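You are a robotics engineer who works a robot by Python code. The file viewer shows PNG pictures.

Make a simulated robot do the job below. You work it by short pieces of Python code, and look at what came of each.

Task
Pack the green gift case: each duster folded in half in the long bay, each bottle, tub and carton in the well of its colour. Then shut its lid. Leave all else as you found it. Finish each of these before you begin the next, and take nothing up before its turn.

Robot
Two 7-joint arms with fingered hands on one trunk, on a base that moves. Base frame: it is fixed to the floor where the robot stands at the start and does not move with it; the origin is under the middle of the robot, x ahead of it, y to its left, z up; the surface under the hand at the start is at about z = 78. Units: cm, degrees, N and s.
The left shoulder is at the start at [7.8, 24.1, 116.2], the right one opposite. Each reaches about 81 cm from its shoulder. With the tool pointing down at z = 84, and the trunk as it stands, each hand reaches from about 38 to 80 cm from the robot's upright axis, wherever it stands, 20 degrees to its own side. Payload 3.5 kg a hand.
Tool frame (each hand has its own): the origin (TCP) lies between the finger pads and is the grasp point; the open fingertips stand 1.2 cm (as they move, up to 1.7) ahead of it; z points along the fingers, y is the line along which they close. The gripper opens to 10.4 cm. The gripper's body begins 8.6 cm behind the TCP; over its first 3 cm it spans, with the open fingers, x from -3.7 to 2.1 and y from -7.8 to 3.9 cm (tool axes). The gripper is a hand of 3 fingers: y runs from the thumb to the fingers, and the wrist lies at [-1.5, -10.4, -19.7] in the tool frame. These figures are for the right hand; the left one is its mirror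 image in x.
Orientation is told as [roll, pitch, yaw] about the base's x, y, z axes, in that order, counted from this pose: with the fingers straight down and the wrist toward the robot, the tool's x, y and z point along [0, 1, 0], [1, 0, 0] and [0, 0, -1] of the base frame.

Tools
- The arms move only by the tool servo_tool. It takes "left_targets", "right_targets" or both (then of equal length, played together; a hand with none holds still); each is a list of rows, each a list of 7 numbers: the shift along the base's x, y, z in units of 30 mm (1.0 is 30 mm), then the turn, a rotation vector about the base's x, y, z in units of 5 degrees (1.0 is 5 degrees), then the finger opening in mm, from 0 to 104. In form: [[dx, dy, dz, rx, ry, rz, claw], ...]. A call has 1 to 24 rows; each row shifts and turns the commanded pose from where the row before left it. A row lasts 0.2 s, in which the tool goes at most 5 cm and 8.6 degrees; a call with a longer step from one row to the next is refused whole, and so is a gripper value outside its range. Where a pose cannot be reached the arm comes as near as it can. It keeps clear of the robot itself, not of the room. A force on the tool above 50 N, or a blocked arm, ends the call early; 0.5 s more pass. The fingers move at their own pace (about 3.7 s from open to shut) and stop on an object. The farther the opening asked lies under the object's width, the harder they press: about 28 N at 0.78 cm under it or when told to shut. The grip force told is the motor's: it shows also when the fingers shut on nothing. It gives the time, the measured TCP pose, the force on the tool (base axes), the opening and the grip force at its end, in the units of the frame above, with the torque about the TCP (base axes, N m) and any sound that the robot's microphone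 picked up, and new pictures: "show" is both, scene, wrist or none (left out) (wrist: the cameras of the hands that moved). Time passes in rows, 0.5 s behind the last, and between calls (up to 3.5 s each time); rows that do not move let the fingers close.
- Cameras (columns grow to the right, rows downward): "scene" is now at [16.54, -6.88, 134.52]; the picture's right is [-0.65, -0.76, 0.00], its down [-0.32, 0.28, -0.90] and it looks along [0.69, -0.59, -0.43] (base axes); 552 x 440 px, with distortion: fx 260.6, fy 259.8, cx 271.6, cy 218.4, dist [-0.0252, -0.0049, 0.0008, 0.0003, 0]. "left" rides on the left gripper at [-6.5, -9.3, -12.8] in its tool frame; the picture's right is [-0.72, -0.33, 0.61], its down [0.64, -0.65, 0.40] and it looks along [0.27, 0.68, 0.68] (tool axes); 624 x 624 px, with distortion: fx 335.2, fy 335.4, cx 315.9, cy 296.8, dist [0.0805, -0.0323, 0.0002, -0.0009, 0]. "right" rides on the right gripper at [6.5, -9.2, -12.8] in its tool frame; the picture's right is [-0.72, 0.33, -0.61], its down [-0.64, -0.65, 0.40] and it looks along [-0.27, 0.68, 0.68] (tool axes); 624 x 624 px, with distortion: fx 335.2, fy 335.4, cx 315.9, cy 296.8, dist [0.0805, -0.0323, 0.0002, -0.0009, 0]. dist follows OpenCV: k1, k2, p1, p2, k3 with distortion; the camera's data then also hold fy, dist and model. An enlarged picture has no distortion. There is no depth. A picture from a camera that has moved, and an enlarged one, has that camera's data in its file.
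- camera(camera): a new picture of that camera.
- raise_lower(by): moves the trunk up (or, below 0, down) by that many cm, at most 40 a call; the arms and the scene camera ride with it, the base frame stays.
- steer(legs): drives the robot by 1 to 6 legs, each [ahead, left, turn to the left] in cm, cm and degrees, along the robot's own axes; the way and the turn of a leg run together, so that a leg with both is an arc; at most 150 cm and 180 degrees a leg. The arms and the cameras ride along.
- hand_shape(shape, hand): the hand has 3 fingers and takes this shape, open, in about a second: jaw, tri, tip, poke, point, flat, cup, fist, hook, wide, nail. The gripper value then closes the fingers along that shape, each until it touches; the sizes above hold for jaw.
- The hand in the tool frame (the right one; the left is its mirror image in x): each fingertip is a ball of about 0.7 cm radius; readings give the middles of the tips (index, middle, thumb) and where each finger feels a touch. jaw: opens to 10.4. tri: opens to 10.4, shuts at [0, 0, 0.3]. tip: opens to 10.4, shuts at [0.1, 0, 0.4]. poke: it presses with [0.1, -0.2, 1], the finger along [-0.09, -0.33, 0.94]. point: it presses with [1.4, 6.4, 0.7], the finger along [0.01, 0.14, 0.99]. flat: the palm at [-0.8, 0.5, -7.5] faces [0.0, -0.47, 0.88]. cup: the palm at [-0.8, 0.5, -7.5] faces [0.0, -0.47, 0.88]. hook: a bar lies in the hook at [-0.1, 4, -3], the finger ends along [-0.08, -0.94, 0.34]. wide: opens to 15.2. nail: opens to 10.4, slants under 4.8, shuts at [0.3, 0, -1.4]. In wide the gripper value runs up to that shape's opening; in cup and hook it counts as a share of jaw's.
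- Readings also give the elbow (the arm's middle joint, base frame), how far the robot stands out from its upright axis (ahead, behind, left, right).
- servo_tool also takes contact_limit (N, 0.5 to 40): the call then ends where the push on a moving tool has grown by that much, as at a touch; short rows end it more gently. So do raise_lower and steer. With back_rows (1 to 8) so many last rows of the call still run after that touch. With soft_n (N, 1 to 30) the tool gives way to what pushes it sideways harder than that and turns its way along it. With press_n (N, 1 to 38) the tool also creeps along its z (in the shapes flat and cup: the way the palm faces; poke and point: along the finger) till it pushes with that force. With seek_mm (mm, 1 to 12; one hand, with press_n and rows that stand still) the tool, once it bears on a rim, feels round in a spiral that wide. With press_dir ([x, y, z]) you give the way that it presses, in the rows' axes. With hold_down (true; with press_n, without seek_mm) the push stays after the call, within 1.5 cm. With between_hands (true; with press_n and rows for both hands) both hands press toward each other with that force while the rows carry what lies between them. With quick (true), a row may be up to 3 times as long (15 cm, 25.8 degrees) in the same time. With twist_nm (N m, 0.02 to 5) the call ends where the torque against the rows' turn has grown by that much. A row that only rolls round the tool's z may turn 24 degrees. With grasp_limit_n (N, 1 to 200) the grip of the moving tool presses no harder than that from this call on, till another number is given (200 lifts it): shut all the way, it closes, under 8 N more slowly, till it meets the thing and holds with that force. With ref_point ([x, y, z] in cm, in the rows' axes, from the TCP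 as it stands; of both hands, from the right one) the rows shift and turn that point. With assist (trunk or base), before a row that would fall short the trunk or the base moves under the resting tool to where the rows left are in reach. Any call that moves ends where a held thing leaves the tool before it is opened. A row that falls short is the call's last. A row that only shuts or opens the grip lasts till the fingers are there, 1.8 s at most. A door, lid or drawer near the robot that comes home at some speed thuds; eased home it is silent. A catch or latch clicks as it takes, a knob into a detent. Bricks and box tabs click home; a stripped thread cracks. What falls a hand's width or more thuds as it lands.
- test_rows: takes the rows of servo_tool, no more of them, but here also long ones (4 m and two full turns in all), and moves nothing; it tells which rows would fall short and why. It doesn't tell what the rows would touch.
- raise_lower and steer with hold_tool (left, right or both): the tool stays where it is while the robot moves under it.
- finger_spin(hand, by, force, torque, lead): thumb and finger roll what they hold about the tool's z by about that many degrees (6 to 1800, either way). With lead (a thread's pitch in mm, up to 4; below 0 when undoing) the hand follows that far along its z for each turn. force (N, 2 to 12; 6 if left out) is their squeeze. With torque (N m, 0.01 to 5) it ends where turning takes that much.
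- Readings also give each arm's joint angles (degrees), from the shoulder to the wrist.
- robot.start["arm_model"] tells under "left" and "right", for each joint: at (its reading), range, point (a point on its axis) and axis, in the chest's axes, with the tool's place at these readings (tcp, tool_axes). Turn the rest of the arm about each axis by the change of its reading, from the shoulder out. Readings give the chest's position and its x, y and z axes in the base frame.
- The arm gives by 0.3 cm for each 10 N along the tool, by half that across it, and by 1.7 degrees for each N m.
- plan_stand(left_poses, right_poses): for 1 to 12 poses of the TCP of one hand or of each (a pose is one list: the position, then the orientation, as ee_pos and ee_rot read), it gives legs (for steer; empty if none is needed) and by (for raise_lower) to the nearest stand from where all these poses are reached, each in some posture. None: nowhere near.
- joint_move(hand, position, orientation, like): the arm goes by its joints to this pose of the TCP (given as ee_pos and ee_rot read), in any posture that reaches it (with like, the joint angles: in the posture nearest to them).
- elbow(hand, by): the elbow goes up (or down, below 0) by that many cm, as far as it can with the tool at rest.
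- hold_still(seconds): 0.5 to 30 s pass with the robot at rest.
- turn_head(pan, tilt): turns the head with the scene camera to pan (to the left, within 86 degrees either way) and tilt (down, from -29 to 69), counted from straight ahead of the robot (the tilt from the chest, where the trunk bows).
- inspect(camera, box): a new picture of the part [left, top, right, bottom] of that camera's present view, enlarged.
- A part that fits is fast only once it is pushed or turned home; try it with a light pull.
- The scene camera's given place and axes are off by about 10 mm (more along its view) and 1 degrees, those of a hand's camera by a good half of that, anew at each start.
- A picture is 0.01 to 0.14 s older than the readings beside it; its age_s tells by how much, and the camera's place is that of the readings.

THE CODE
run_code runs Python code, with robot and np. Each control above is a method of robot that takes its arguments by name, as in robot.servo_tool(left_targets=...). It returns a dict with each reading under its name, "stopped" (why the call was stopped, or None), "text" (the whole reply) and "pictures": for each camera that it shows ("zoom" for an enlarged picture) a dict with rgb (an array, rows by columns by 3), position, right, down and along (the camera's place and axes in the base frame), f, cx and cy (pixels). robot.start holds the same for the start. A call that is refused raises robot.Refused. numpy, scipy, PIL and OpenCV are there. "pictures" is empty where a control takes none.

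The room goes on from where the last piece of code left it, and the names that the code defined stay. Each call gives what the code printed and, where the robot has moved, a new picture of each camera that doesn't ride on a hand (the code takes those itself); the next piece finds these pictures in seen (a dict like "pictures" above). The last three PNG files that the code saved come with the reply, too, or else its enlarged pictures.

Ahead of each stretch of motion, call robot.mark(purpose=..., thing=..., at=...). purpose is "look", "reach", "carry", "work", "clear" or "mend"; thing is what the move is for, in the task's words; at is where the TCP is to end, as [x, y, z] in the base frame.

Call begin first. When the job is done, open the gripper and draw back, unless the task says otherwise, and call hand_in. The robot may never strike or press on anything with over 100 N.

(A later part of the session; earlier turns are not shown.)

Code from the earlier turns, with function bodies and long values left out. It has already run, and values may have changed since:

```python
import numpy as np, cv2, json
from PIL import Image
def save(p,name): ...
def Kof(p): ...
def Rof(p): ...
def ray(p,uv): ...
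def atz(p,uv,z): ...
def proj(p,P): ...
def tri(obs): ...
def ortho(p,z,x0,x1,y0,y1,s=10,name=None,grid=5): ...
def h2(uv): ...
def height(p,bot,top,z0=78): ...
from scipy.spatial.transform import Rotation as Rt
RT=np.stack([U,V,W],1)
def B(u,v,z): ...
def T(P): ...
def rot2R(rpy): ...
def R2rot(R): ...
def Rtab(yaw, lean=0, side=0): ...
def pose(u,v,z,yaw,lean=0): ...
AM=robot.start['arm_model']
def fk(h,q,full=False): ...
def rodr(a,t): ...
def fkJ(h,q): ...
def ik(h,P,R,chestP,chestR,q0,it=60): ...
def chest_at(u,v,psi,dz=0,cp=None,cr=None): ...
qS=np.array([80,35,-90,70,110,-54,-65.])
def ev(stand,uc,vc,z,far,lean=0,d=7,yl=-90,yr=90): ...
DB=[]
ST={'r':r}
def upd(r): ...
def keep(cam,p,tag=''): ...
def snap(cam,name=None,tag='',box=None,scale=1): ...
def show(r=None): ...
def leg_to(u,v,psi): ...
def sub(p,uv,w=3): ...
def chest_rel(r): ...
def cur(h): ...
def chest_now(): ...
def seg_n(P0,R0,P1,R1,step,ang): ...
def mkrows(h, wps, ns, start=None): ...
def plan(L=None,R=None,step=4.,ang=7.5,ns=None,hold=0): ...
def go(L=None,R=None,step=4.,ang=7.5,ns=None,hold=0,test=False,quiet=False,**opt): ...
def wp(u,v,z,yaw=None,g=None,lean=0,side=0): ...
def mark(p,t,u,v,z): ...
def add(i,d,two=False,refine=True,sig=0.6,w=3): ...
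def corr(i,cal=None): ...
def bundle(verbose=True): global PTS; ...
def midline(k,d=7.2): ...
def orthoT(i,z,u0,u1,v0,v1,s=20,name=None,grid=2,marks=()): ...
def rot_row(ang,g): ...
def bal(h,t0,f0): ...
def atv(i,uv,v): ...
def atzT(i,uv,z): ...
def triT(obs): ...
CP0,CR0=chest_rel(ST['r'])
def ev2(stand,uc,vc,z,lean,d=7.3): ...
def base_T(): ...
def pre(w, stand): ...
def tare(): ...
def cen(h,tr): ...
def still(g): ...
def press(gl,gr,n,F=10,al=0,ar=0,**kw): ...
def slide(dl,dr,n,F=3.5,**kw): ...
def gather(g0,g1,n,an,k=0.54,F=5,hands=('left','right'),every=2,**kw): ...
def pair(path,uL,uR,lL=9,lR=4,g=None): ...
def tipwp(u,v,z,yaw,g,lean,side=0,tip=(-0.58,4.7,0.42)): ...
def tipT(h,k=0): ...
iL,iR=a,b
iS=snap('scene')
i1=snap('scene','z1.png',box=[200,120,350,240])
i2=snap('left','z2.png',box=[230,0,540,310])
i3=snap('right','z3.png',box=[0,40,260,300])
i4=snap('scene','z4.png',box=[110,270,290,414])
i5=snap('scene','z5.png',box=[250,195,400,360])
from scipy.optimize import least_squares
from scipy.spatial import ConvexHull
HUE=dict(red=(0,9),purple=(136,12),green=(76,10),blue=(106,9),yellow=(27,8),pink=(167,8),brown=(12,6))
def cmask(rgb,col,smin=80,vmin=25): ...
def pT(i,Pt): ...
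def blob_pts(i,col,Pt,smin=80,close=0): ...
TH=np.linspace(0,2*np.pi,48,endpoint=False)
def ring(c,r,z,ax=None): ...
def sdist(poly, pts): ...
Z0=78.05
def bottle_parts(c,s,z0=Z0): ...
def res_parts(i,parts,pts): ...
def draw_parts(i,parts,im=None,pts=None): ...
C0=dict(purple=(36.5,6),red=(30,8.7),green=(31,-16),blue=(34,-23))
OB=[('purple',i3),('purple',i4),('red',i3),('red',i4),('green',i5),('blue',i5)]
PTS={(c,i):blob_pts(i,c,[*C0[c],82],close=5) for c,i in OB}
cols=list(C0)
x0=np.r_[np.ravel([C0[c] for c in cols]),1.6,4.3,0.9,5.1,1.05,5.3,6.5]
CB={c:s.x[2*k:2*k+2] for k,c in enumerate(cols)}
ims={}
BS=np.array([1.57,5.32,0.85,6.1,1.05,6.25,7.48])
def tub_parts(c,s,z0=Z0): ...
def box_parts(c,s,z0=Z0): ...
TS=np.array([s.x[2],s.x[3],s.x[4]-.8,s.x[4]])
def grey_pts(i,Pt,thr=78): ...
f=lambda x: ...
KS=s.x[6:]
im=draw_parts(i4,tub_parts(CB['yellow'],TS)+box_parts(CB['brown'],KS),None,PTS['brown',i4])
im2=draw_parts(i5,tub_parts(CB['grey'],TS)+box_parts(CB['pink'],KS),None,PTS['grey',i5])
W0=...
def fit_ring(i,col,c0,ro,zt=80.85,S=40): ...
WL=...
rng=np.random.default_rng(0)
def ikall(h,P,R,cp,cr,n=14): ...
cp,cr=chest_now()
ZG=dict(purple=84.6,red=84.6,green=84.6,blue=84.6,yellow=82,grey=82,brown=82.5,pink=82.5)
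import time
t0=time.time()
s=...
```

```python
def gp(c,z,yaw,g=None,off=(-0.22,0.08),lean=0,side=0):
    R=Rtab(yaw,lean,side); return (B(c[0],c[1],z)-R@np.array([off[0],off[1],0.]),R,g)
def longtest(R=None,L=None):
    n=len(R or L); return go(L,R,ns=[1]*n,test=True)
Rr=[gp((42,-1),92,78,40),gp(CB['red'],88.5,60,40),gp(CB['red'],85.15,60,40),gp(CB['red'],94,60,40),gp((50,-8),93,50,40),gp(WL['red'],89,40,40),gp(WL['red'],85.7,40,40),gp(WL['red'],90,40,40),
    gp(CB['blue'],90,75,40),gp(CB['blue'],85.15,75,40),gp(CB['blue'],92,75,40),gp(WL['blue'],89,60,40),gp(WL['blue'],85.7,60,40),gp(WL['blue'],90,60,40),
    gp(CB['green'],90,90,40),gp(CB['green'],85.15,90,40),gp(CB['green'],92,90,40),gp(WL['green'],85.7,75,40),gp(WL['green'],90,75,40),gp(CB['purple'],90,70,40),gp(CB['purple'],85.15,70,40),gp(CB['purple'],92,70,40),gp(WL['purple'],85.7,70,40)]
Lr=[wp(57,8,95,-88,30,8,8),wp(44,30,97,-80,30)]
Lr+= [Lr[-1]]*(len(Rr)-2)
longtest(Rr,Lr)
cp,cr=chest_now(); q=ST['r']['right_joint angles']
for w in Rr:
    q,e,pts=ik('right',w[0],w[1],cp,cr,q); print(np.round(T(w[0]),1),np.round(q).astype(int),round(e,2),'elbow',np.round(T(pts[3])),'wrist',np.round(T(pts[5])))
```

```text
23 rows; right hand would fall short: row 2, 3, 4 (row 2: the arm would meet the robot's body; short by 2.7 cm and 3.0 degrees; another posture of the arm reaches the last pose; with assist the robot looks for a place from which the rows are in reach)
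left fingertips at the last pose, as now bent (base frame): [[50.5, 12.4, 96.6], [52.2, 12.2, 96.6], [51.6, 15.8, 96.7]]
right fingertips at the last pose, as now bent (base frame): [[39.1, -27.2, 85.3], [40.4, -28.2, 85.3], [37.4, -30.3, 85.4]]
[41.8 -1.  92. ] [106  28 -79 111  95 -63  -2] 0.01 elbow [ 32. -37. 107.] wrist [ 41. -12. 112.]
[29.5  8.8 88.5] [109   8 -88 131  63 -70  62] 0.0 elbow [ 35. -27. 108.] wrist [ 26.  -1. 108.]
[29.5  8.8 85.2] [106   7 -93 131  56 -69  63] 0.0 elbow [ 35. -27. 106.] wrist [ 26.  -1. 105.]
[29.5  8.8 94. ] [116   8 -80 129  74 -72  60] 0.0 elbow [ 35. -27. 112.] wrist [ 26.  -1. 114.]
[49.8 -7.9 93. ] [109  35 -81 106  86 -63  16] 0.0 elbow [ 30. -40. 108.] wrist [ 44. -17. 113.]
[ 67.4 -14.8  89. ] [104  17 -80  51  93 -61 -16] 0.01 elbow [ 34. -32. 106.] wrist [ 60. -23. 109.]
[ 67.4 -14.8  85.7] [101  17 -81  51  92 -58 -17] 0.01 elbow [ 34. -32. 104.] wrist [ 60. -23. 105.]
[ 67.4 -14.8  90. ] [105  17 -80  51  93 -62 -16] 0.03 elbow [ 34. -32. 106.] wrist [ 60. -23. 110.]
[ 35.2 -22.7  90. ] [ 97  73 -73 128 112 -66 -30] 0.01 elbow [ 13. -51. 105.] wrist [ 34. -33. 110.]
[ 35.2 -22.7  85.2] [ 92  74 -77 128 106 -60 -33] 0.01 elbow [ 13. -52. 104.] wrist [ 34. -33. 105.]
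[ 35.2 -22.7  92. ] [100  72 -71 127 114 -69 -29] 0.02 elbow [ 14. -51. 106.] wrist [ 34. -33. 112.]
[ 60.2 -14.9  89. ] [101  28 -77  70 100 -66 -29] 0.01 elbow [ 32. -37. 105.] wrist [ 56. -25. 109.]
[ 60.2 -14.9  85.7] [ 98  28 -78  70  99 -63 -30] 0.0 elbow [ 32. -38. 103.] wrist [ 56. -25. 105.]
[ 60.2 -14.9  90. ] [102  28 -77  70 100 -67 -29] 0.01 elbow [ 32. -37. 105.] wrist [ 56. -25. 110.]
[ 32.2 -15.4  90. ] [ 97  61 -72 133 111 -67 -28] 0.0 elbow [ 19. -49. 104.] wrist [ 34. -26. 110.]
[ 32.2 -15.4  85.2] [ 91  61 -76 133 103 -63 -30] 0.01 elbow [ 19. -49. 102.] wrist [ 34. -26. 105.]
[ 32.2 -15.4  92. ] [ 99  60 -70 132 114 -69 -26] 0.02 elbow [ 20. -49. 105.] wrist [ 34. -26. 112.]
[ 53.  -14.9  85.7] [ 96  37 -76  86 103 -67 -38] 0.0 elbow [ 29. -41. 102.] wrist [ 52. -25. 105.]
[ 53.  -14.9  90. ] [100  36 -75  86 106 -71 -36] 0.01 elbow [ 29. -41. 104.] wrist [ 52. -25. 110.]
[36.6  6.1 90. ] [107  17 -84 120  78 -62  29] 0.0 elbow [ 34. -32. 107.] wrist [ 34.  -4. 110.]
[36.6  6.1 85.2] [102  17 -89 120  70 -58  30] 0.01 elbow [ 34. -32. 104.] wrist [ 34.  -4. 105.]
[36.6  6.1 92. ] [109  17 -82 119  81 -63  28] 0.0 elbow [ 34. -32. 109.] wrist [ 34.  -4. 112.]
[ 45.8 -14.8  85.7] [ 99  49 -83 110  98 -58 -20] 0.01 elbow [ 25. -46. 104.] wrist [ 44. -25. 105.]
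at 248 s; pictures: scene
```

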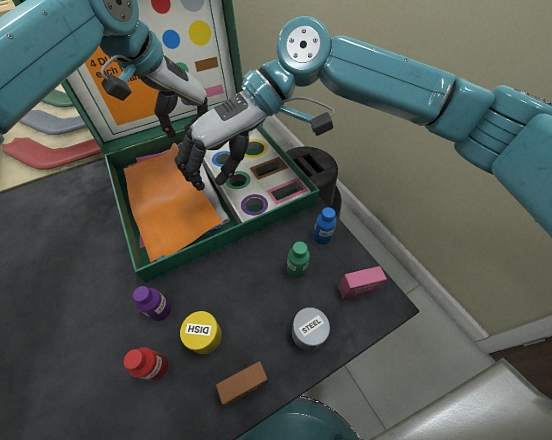

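```python
for y in (75,85,95,105):
    Rr=[gp((42,-1),92,(90+y)/2,40),gp(CB['red'],88.5,y,40),gp(CB['red'],85.15,y,40),gp(CB['red'],94,y,40),gp((50,-8),93,(y+40)/2,40),gp(WL['red'],89,40,40),gp(WL['red'],85.7,40,40)]
    Lr=[wp(57,8,95,-88,30,8,8),wp(44,30,97,-80,30)]; Lr+= [Lr[-1]]*(len(Rr)-2)
    kw,_=plan(Lr,Rr,ns=[1]*len(Rr)); print(y,robot.test_rows(**kw)['text'].split('\n')[0])
```

```text
75 right hand would fall short: row 2, 3, 4 (row 2: the arm would meet the robot's body; short by 0.7 cm and 0.0 degrees; another posture of the arm reaches the last pose; with assist the robot looks for a place from which the rows are in reach)
85 every row is in reach
95 every row is in reach
105 every row is in reach
at 248 s; pictures: scene
```

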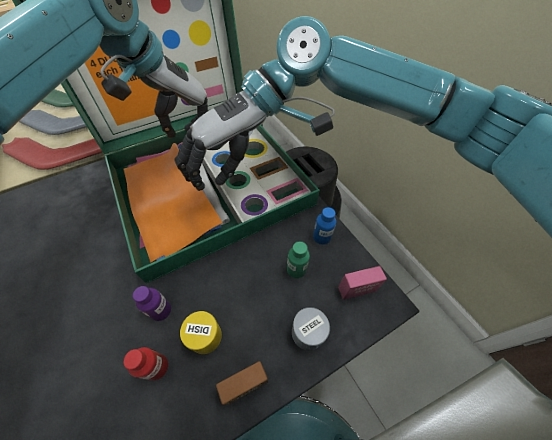

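```python
mark('reach','red bottle',29.7,8.7,85.2)
Rr=[gp((42,-1),91.5,90,40,side=8),gp(CB['red'],88.2,90,40)]
Lr=[wp(56,10,95,-88,30,8,8),wp(47,31,97,-80,30)]
r=go(Lr,Rr,step=4.2)
def fit_item(col,kind,idx,x0,z0=Z0,draw='f',free_z=False):
    mk={'b':lambda x,z:bottle_parts(x,BS,z),'t':lambda x,z:tub_parts(x,TS,z),'k':lambda x,z:box_parts(x,KS,z)}[kind]
    pts={i:(grey_pts(i,[*x0[:2],z0+4.3]) if col=='grey' else blob_pts(i,col,[*x0[:2],z0+2],smin=60 if kind=='k' else 80,close=5)) for i in idx}
    n=len(x0)
    f=lambda x:np.concatenate([res_parts(i,mk(x[:n],x[n] if free_z else z0),pts[i]) for i in idx])
    xi=np.r_[x0,z0] if free_z else np.array(x0,float)
    s=least_squares(f,xi,loss='cauchy',f_scale=4,diff_step=1e-4); s=least_squares(f,s.x,loss='cauchy',f_scale=1.2,diff_step=1e-4)
    if draw:
        for k,i in enumerate(idx): Image.fromarray(draw_parts(i,mk(s.x[:n],s.x[n] if free_z else z0),None,pts[i])).save(f'{draw}{k}.png')
    return np.round(s.x,2),round(float(np.median(abs(s.fun))),2)
j=snap('right','r.png'); print(fit_item('red','b',[j],CB['red']))
```

```text
t 250.8 stopped: None | base [-2.8  3.2] -7.6 chest [  6.9   1.9 106.5]
  left [47.   31.   96.98] rpy [  0.3   0.1 -80. ] F [-0.1 -0.6 -0.3] gap 3.04 grip 0.0 q [97, 80, -59, 106, 120, -85, -43]
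  right [29.43  8.58 88.13] rpy [-0.1  0.2 89.9] F [ 0.3 -0.1  1.1] gap 4.02 grip 0.1 q [103, 12, -84, 124, 81, -60, 17]
  > left joints allow a turn about the tool's z of: [130.0, -210.0]
  > right joints allow a turn about the tool's z of: [10.0, -130.0]
(array([29.82,  8.85]), 0.65)
at 251 s; pictures: scene, r.png, f0.png
```

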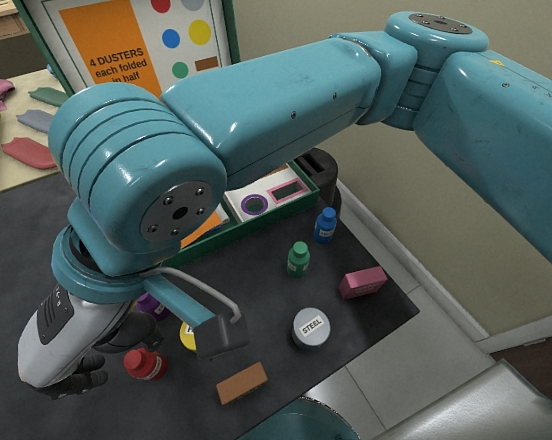

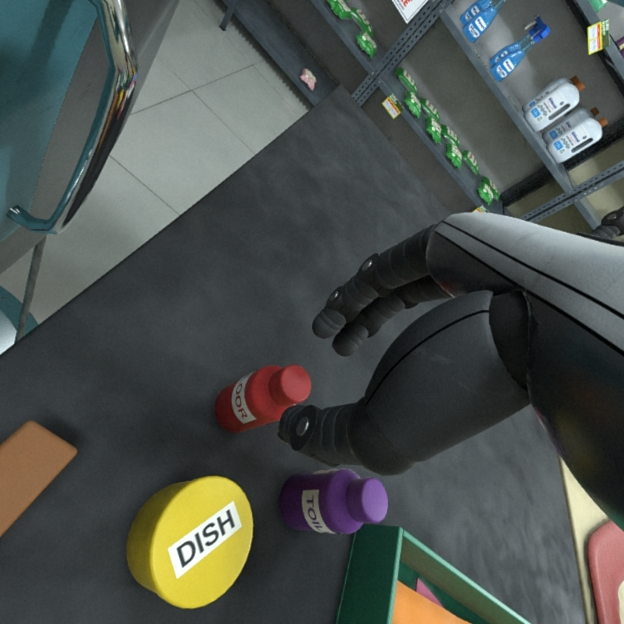

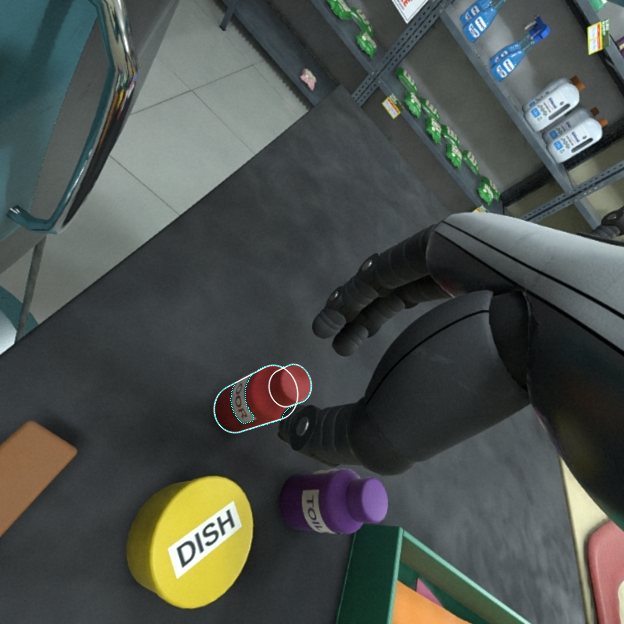

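```python
c=(29.78,8.81)
r=go(None,[gp(c,85.15,90,36),gp(c,85.15,90,0)],ns=[2,1],hold=2,grasp_limit_n=10)
print(r['right_fingertips'])
j=snap('right','r.png',box=[180,260,420,500])
```

```text
t 253.6 stopped: None | base [-2.8  3.2] -7.6 chest [  6.8   1.9 106.6]
  left [47.02 30.99 97.01] rpy [  0.4   0.2 -80. ] F [-0.3 -0.4  0. ] gap 3.04 grip 0.1 q [96, 80, -59, 106, 120, -85, -42]
  right [29.52  8.75 85.23] rpy [ 0.   0.1 89.9] F [-0.4 -0.   0.8] gap 1.44 grip 7.2 q [100, 12, -88, 123, 76, -58, 17]
  > right_touch: [[0.3, 0.82, 0.39], [-0.84, 0.76, 0.42], [-0.09, -1.01, 0.33]]
  > right joints allow a turn about the tool's z of: [0.0, -130.0]
[[0.59, 1.18, 0.34], [-1.04, 1.26, 0.45], [0.16, -1.58, 0.28]]
at 254 s; pictures: scene, r.png
```

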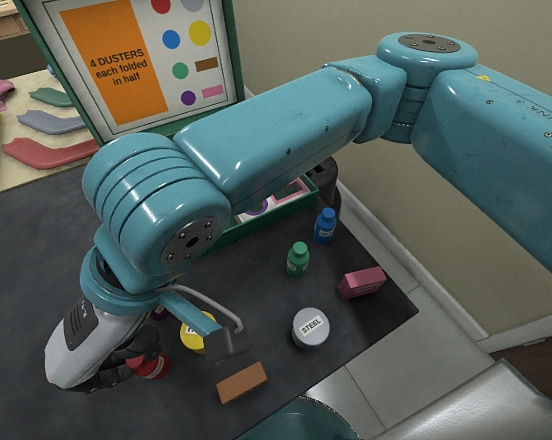

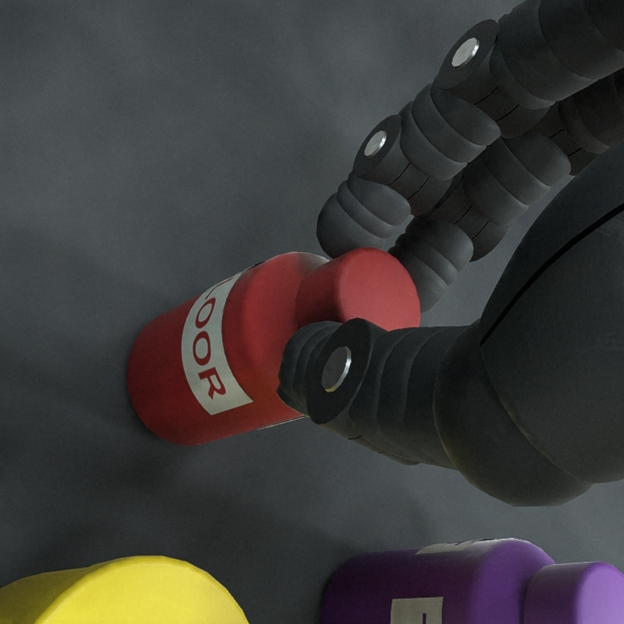

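```python
def circ3(p):
    p=np.array(p)[:,:2]; A=2*(p[1:]-p[0]); b=(p[1:]**2).sum(1)-(p[0]**2).sum(); c=np.linalg.solve(A,b); return c,np.linalg.norm(p[0]-c)
off,rr=circ3(r['right_fingertips']); print(off,rr)
mark('carry','red bottle',67.6,-15,85.7)
Rr=[gp(c,91,90,0,off),gp((33,6.5),94.2,86,0,off),gp((44,-0.5),94.2,72,0,off),gp((64.5,-13.3),91.8,44,0,off),gp(WL['red'],89.0,40,0,off)]
r=go(None,Rr,step=3.6)
print(r['right_fingertips'],r.get('right_touch'))
j=snap('right','r.png',box=[130,270,430,570]); k=snap('scene','s.png',box=[170,90,290,190])
```

```text
[-0.28961131 -0.09645548] 1.5501789132112023
t 257.5 stopped: None | base [-2.8  3.2] -7.6 chest [  6.8   1.9 106.7]
  left [47.03 30.98 97.02] rpy [  0.4   0.2 -80. ] F [-0.1 -0.  -0.1] gap 3.04 grip 0.1 q [96, 80, -59, 106, 120, -84, -43]
  right [ 67.46 -14.63  88.98] rpy [-0.1 -0.2 40. ] F [-0.6  0.5  0.9] gap 1.17 grip 6.8 q [102, 17, -76, 51, 89, -62, -16]
  > right_touch: [[0.3, 0.74, 0.47], [-0.79, 0.75, 0.48], [-0.07, -1.08, 0.23]]
  > right joints allow a turn about the tool's z of: [100.0, -20.0]
[[0.62, 1.14, 0.35], [-1.04, 1.26, 0.45], [0.01, -1.72, 0.35]] [[0.3, 0.74, 0.47], [-0.79, 0.75, 0.48], [-0.07, -1.08, 0.23]]
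at 257 s; pictures: scene, r.png, s.png
```

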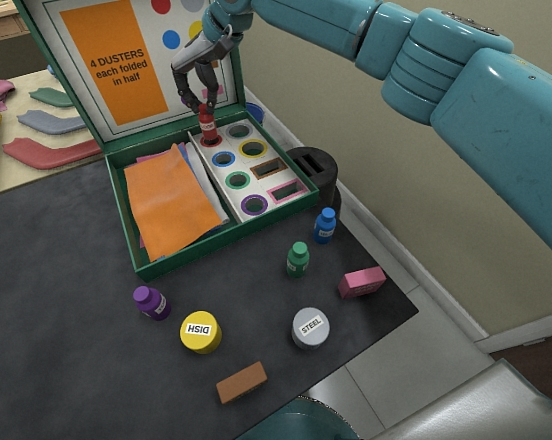

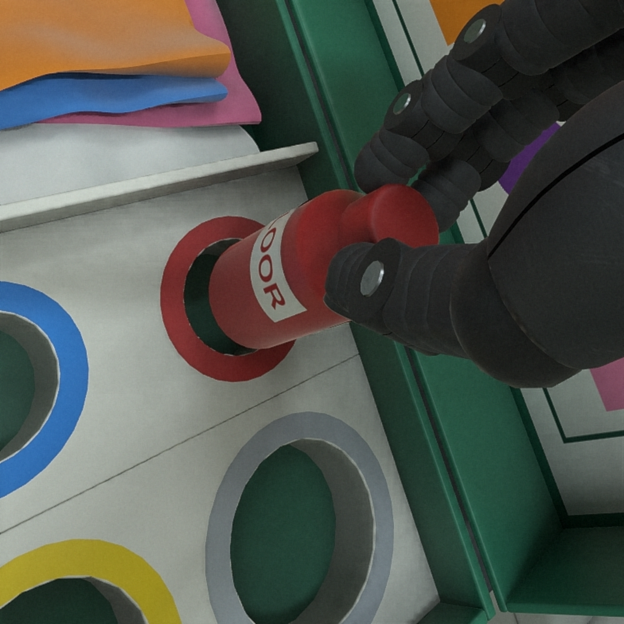

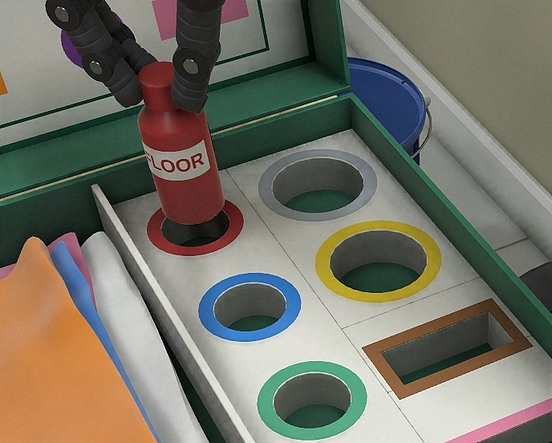

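```python
def overlay(idx,parts,rings=(),name='f0.png',sc=1.5):
    ims=[]
    for i in idx:
        im=cv2.resize(np.ascontiguousarray(DB[i]['p']['rgb']),None,fx=sc,fy=sc,interpolation=cv2.INTER_CUBIC)
        for P in parts:
            uv=(pT(i,P)+.5)*sc-.5; V=uv[ConvexHull(uv).vertices]; cv2.polylines(im,[np.round(V*16).astype(np.int32)],True,(255,255,255),1,cv2.LINE_AA,4)
        for P in rings:
            uv=(pT(i,P)+.5)*sc-.5; cv2.polylines(im,[np.round(uv*16).astype(np.int32)],True,(0,255,255),1,cv2.LINE_AA,4)
        ims.append(im)
    H=max(m.shape[0] for m in ims); Image.fromarray(np.hstack([np.pad(m,((0,H-m.shape[0]),(0,0),(0,0))) for m in ims])).save(name)
def held(off,dz,h='right'):
    P,R=cur(h); return T(P+R@np.array([off[0],off[1],dz]))
off,_=circ3(r['right_fingertips']); b=held(off,7.18); print(off,b)
overlay([j,k],bottle_parts(b,BS,b[2]),[ring(WL['red'],1.8,80.85),ring(WL['red'],2.46,80.85),ring(WL['grey'],3.2,80.85),ring(WL['blue'],2.46,80.85)])
for i in(j,k):
    print(fit_ring(i,'red',np.array(WL['red']),2.47),fit_ring(i,'blue',np.array(WL['blue']),2.47),fit_ring(i,'yellow',np.array(WL['yellow']),3.2))
```

```text
[-0.30810363 -0.15710027] [ 67.56154329 -14.95557033  81.80004404]
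(array([ 67.69, -15.05,   2.47]), 570) (array([ 60.5 , -14.99,   2.48]), 282) (array([ 60.46, -21.97,   3.16]), 223)
(array([ 67.56, -15.01,   2.48]), 478) (array([ 60.38, -14.94,   2.48]), 562) (array([ 60.33, -21.92,   3.2 ]), 726)
at 257 s; pictures: f0.png
```

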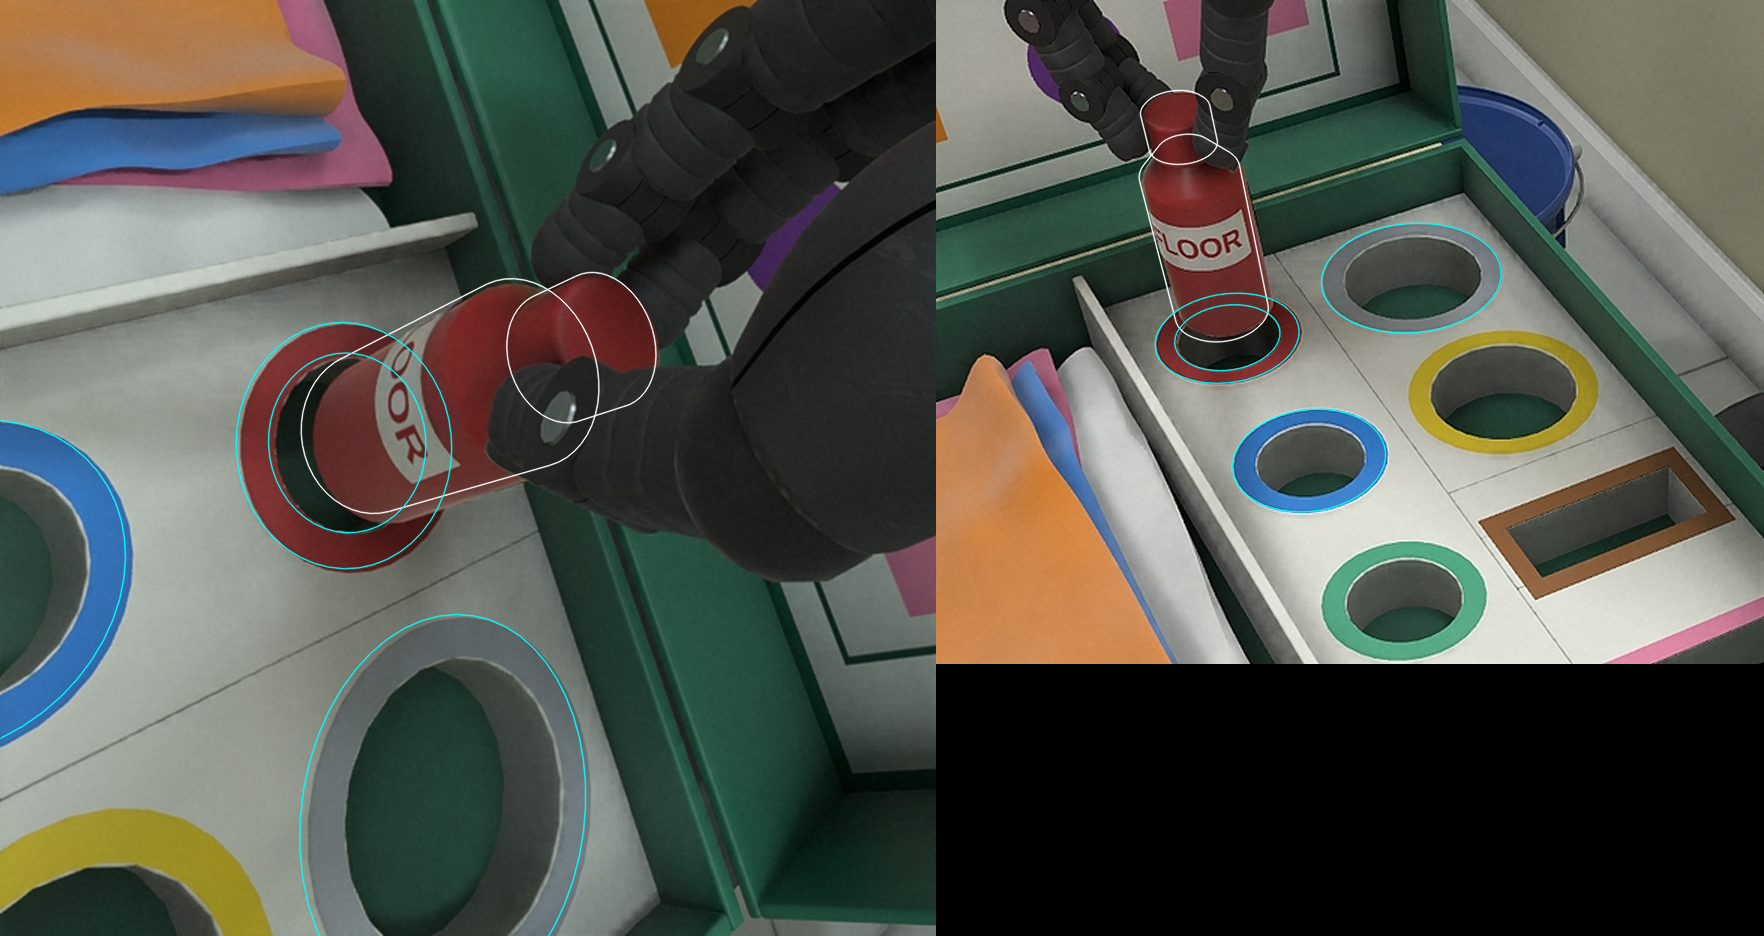

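```python
from scipy.ndimage import map_coordinates
def sil_samples(i,P,zmax,step=4):
    uv=pT(i,P); hv=ConvexHull(uv).vertices; S=[];N=[];I=[]
    for a,b in zip(hv,np.roll(hv,-1)):
        d=uv[b]-uv[a]; L=np.linalg.norm(d); n=np.array([d[1],-d[0]])/max(L,1e-9)
        m=max(1,int(L/step))
        for t in (np.arange(m)+.5)/m:
            if P[a,2]*(1-t)+P[b,2]*t<zmax: S.append(uv[a]+t*d);N.append(n);I.append((a,b,t))
    return np.array(S),np.array(N),I
def edge_fit(idx,model,x0,zmax,prior,win=(12,7,4,3)):
    x=np.array(x0,float); labs={i:cv2.GaussianBlur(cv2.cvtColor(np.ascontiguousarray(DB[i]['p']['rgb']),cv2.COLOR_RGB2LAB).astype(np.float32),(0,0),1.0) for i in idx}
    for w in win:
        D=[]
        for i in idx:
            P=model(x); S,N,I=sil_samples(i,P,zmax); ts=np.arange(-w-1,w+1.01,.5)
            Q=S[:,None]+ts[None,:,None]*N[:,None]
            pr=np.stack([map_coordinates(labs[i][...,c],[Q[...,1],Q[...,0]],order=1,mode='nearest') for c in range(3)],-1)
            g=np.linalg.norm(pr[:,4:]-pr[:,:-4],axis=2); tt=ts[2:-2]; gw=np.minimum(g,40+0.1*g)*np.exp(-(tt/w)**2/2)
            kk=gw.argmax(1); ok=g[np.arange(len(kk)),kk]>5
            I=np.array(I)[ok]; D.append((i,(S+tt[kk][:,None]*N)[ok],N[ok],I[:,0].astype(int),I[:,1].astype(int),I[:,2]))
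        def f(y):
            P=model(y); out=[]
            for i,E,N,a,b,t in D:
                uv=pT(i,P[a]*(1-t[:,None])+P[b]*t[:,None]); out.append(((uv-E)*N).sum(1))
            return np.r_[np.concatenate(out),(y-x0)/prior]
        s=least_squares(f,x,loss='cauchy',f_scale=1.0,diff_step=None); x=s.x
    return x,np.median(abs(s.fun))
def tiltmodel(parts0,top):
    # parts0 given about origin (foot centre, upright); x = foot u,v,z ; axis points to top
    def m(x):
        a=np.array(top)-x[:3]; a/=np.linalg.norm(a); Rm=Rt.from_rotvec(np.cross([0,0,1],a)).as_matrix()
        if len(x)>3: Rm=Rm@Rt.from_euler('z',x[3],degrees=True).as_matrix()
        return parts0@Rm.T+x[:3]
    return m
body0=np.vstack([ring((0,0),1.42,0),ring((0,0),1.57,0.15),ring((0,0),1.57,5.3)])
top=held(off,0.35); m=tiltmodel(body0,top)
for idx in([j],[k],[j,k]):
    x,e=edge_fit(idx,m,b,b[2]+3.5,np.array([.5,.5,.05 if len(idx)==1 else .2])); print(idx,np.round(x,2),round(e,2))
overlay([j,k],[m(x)],[ring(WL['red'],2.46,80.85)])
```

```text
[223] [ 67.46 -15.21  82.29] 0.09
[224] [ 67.7  -15.19  81.82] 0.46
[223, 224] [ 67.72 -15.2   81.82] 0.48
at 257 s; pictures: f0.png
```

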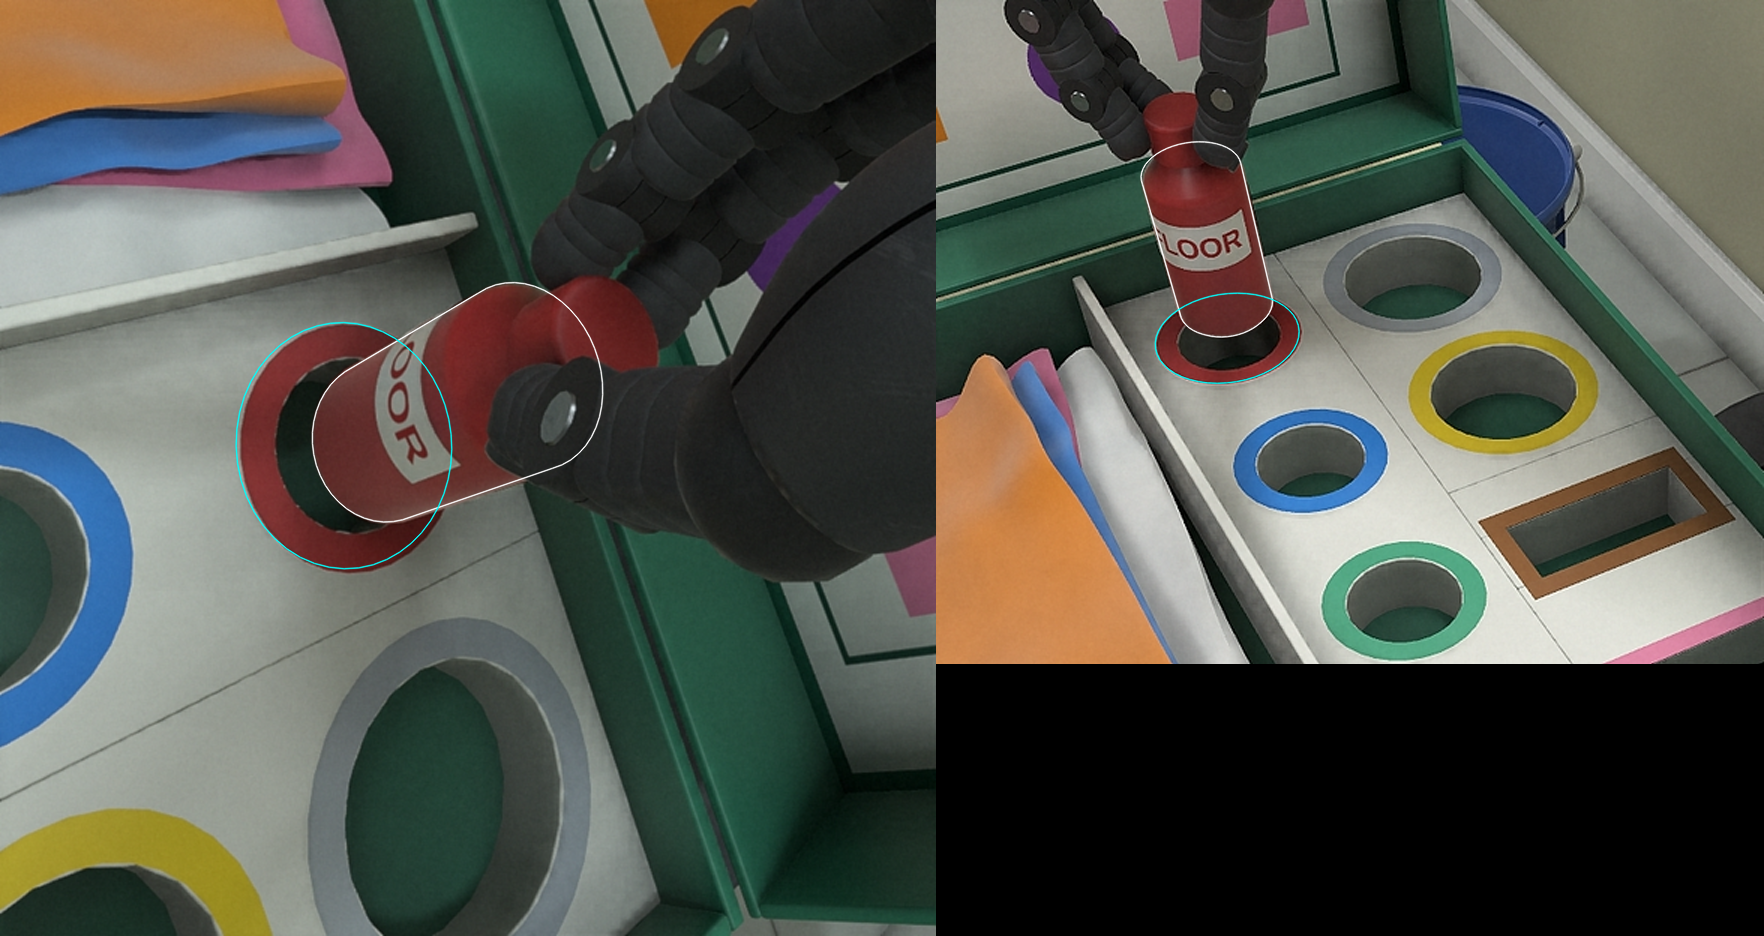

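```python
def rel(du,dv,dz,g=None,h='right',dyaw=0):
    P,R=cur(h); return (P+B(du,dv,dz),Rt.from_euler('z',dyaw,degrees=True).as_matrix()@R,g)
r=go(None,[rel(-0.09,0.17,-0.5),rel(-0.09,0.17,-2.6),rel(-0.09,0.17,-3.4)],ns=[1,3,3],contact_limit=4)
print(r['right_fingertips'])
j=snap('right','r.png',box=[130,270,430,570])
```

```text
t 259.3 stopped: None | base [-2.8  3.2] -7.6 chest [  6.8   1.9 106.6]
  left [47.02 30.99 97.01] rpy [  0.4   0.2 -80. ] F [-0.4 -0.4 -0.4] gap 3.04 grip 0.1 q [97, 80, -59, 106, 120, -85, -42]
  right [ 67.42 -14.49  85.72] rpy [-0.3 -0.3 40. ] F [-0.7  0.1  2.9] gap 1.29 grip 6.8 q [100, 17, -79, 52, 90, -58, -16]
  > right_touch: [[0.29, 0.71, 0.26], [-0.79, 0.82, 0.43], [-0.12, -1.19, 0.29]]
  > right joints allow a turn about the tool's z of: [100.0, -20.0]
[[0.59, 1.15, 0.32], [-1.04, 1.26, 0.45], [0.03, -1.57, 0.26]]
at 259 s; pictures: scene, r.png
```

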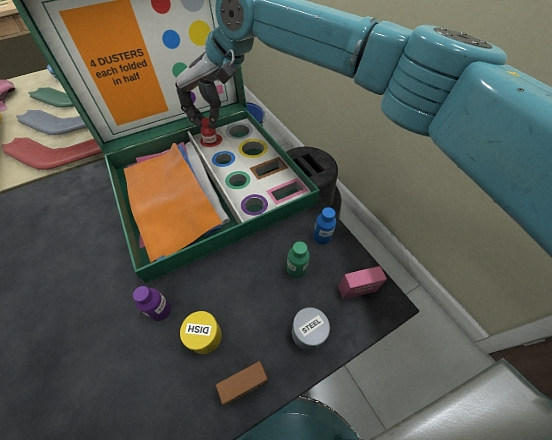

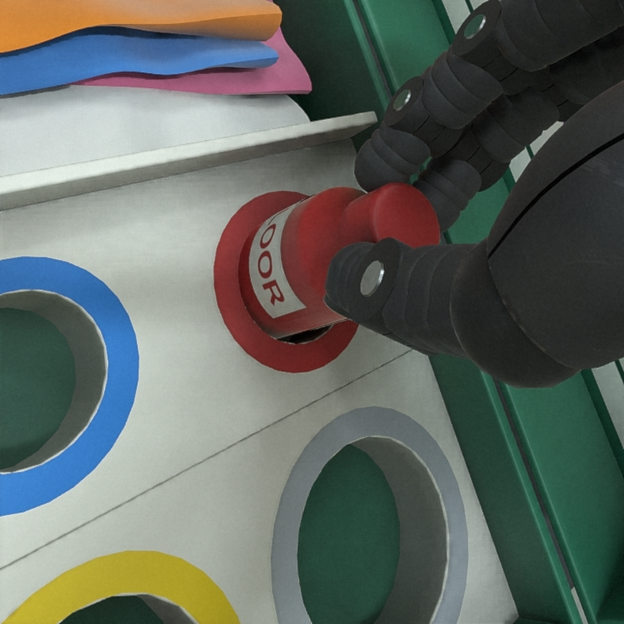

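```python
def release(name,g=36,up=3.6,h='right'):
    P=T(cur(h)[0]); mark('clear',name,P[0],P[1],P[2]+up)
    w=[rel(0,0,0,g,h),rel(0,0,up,g,h)]
    return go(None,w,ns=[1,2],quiet=True) if h=='right' else go(w,None,ns=[1,2],quiet=True)
r=release('red bottle'); show()
Rr=[gp((44,-20.5),90.5,72,38),gp(CB['blue'],88.0,80,38)]
print(robot.test_rows(**plan(None,Rr+[gp(CB['blue'],85.15,80,38)])[0])['text'].split('\n')[0])
mark('reach','blue bottle',*CB['blue'],85.2)
r=go(None,Rr,step=4.2)
j=snap('right','r.png',box=[130,270,430,570]); print(fit_item('blue','b',[j],CB['blue']),CB['blue'])
```

```text
t 261.5 stopped: None | base [-2.8  3.2] -7.6 chest [  6.8   1.9 106.6]
  left [47.01 30.99 97.02] rpy [  0.4   0.2 -80. ] F [-0.2 -0.4 -0.4] gap 3.04 grip 0.0 q [97, 80, -59, 106, 120, -85, -42]
  right [ 67.39 -14.5   89.2 ] rpy [-0.3 -0.3 40. ] F [-0.3  0.1  0.5] gap 3.28 grip 0.1 q [103, 17, -78, 52, 90, -62, -16]
  > right joints allow a turn about the tool's z of: [100.0, -20.0]
every row is in reach
t 263.9 stopped: None | base [-2.8  3.2] -7.6 chest [  6.8   1.9 106.5]
  left [47.04 30.99 96.99] rpy [  0.3   0.2 -80. ] F [-0.2 -0.6 -0.3] gap 3.04 grip 0.1 q [97, 80, -59, 106, 120, -85, -42]
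  right [ 35.25 -22.61  88.03] rpy [ 0.3 -0.1 79.9] F [-0.2  0.3  0.9] gap 3.51 grip 0.0 q [90, 71, -69, 126, 111, -67, -36]
  > right joints allow a turn about the tool's z of: [40.0, -170.0]
(array([ 35.4 , -22.55]), 1.75) [ 35.44466082 -22.66020658]
at 264 s; pictures: scene, r.png, f0.png
```

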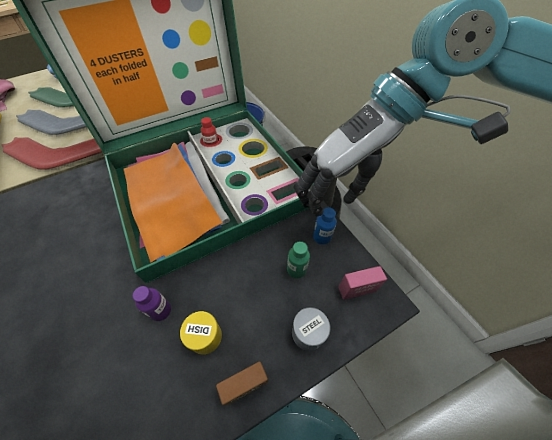

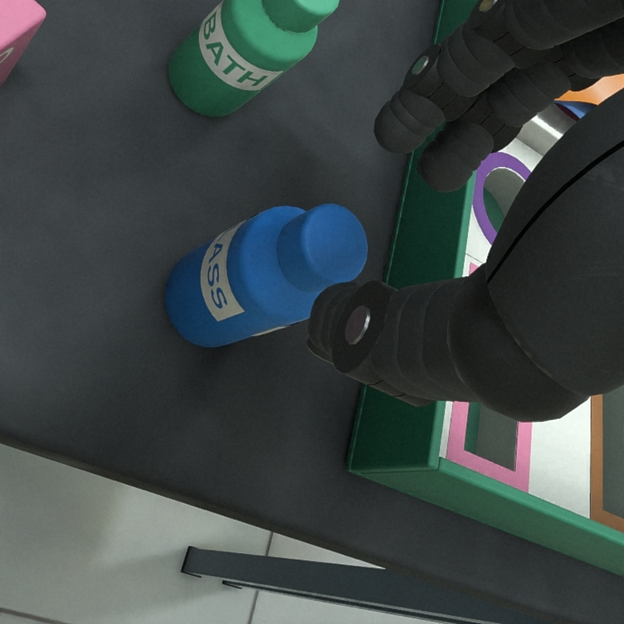

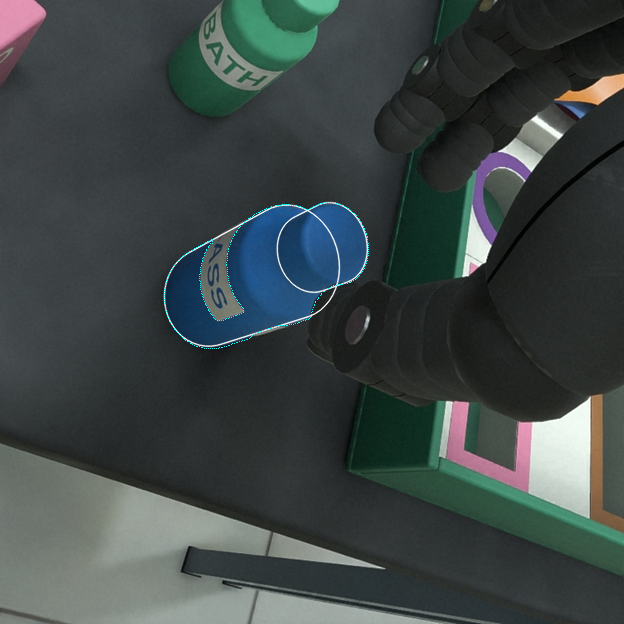

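```python
def grab(c,z,yaw,g,lim,off=(-0.26,-0.08),ns=2,hold=2):
    r=go(None,[gp(c,z,yaw,g,off),gp(c,z,yaw,0,off)],ns=[ns,1],hold=hold,grasp_limit_n=lim,quiet=True)
    print('grab',r['stopped'],np.round(T(r['right_ee_pos']),2),'gap',r['right_finger_gap'],'grip',r['right_finger_force'],'tips',r['right_fingertips'],'touch',r.get('right_touch'),'F',np.round(T(r['right_wrist_force']),1))
    return r
def look_bottle(col,dz):
    global j,k
    r=ST['r']; off,_=circ3(r['right_fingertips']); b=held(off,dz)
    j=snap('right',box=[130,270,430,570]); pc=proj(corr(iS),B(*WL[col],82))[0]; k=snap('scene',box=[int(pc[0]-60),int(pc[1]-55),int(pc[0]+60),int(pc[1]+45)])
    m=tiltmodel(body0,held(off,0.35)); x,e=edge_fit([j,k],m,b,b[2]+3.5,np.array([.5,.5,.1]))
    print('pred',np.round(b,2),'fit',np.round(x,2),round(e,2),'well',WL[col],[fit_ring(i,col,np.array(WL[col]),2.47) for i in(j,k)])
    overlay([j,k],[m(x)],[ring(WL[col],2.46,80.85)],sc=1.2); return x
c=(35.42,-22.6)
r=grab(c,85.15,80,36,10)
assert len(r.get('right_touch') or [])>=3
off,_=circ3(r['right_fingertips']); DZ=T(r['right_ee_pos'])[2]-Z0
mark('carry','blue bottle',*WL['blue'],85.7)
Rr=[gp(c,89,80,0,off),gp((38,-21.8),91.5,78,0,off),gp((56,-16.3),91.2,64,0,off),gp(WL['blue'],89.0,60,0,off)]
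r=go(None,Rr,step=3.8)
x=look_bottle('blue',DZ)
```

```text
grab None [ 35.14 -22.52  85.13] gap 1.09 grip 8.6 tips [[0.65, 1.17, 0.36], [-1.14, 1.24, 0.4], [-0.05, -1.55, 0.3]] touch [[0.26, 0.74, 0.41], [-0.74, 0.79, 0.43], [-0.08, -1.13, 0.31]] F [-0.7  0.2  1. ]
t 269.2 stopped: None | base [-2.8  3.2] -7.6 chest [  6.9   1.9 106.5]
  left [47.04 30.99 97.  ] rpy [  0.4   0.2 -80. ] F [-0.6 -0.7 -0.5] gap 3.04 grip 0.1 q [97, 80, -59, 106, 120, -85, -42]
  right [ 60.21 -14.63  88.95] rpy [ 0.4  0.1 59.7] F [-0.5  0.3  0.6] gap 1.09 grip 10.0 q [100, 28, -75, 70, 98, -67, -28]
  > right_touch: [[0.42, 0.72, 0.43], [-0.79, 0.9, 0.38], [-0.13, -1.1, 0.4]]
  > right joints allow a turn about the tool's z of: [160.0, -40.0]
pred [ 60.38 -14.78  81.87] fit [ 60.39 -14.89  81.92] 0.5 well (60.42, -14.9) [(array([ 60.49, -14.99,   2.48]), 586), (array([ 60.38, -14.93,   2.48]), 471)]
at 269 s; pictures: scene, f0.png
```

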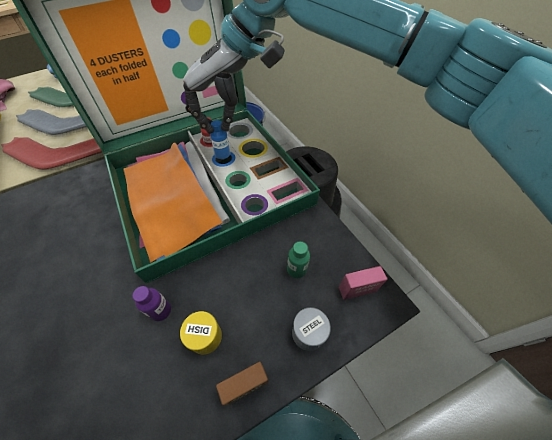

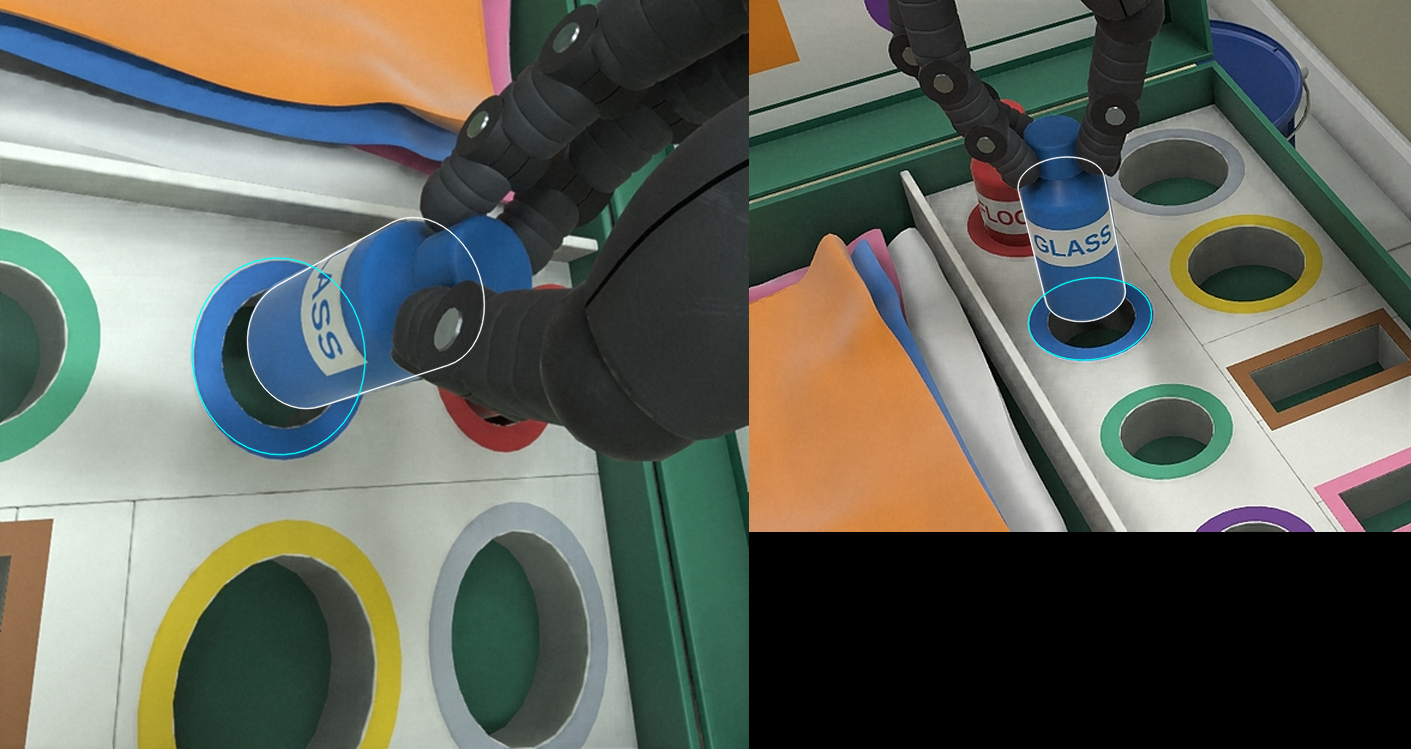

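```python
def lower(x,tgt,lim=4,zf=78.55):
    du,dv=tgt[0]-x[0],tgt[1]-x[1]; d=x[2]-zf+0.12; z0=T(cur('right')[0])[2]
    r=go(None,[rel(du,dv,-0.5),rel(du,dv,-d+0.8),rel(du,dv,-d)],ns=[1,3,3],contact_limit=lim,quiet=True)
    foot=x[2]-(z0-T(r['right_ee_pos'])[2]); print('lower',r['stopped'],np.round(T(r['right_ee_pos']),2),'foot z',round(foot,2),'F',np.round(T(r['right_wrist_force']),1),'tips',r['right_fingertips'])
    return foot
foot=lower(x,(60.44,-14.96))
assert foot<78.85
r=release('blue bottle')
Rr=[gp((40,-15.2),90,84,38),gp(CB['green'],88.0,90,38)]
t=robot.test_rows(**plan(None,Rr+[gp(CB['green'],85.15,90,38)])[0])['text'].split('\n')[0]; print(t); assert 'every' in t
mark('reach','green bottle',*CB['green'],85.2)
r=go(None,Rr,step=4.2)
j=snap('right',box=[130,270,430,570]); print(fit_item('green','b',[j],CB['green']),CB['green'])
```

```text
lower None [ 60.28 -14.75  85.62] foot z 78.59 F [0.  0.5 3.1] tips [[0.61, 1.11, 0.53], [-1.14, 1.24, 0.4], [0.09, -1.59, 0.31]]
every row is in reach
t 275.3 stopped: None | base [-2.8  3.2] -7.6 chest [  6.8   1.9 106.6]
  left [47.02 30.97 97.02] rpy [  0.3   0.2 -80. ] F [-0.1 -0.3  0. ] gap 3.04 grip 0.2 q [97, 80, -59, 106, 120, -85, -42]
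  right [ 32.16 -15.35  87.99] rpy [-0.1 -0.2 89.9] F [-0.6 -0.1  0.4] gap 3.74 grip 0.1 q [93, 61, -72, 133, 107, -66, -28]
  > right joints allow a turn about the tool's z of: [20.0, -180.0]
(array([ 32.4 , -15.23]), 1.03) [ 32.40798039 -15.28017155]
at 275 s; pictures: scene, f0.png
```

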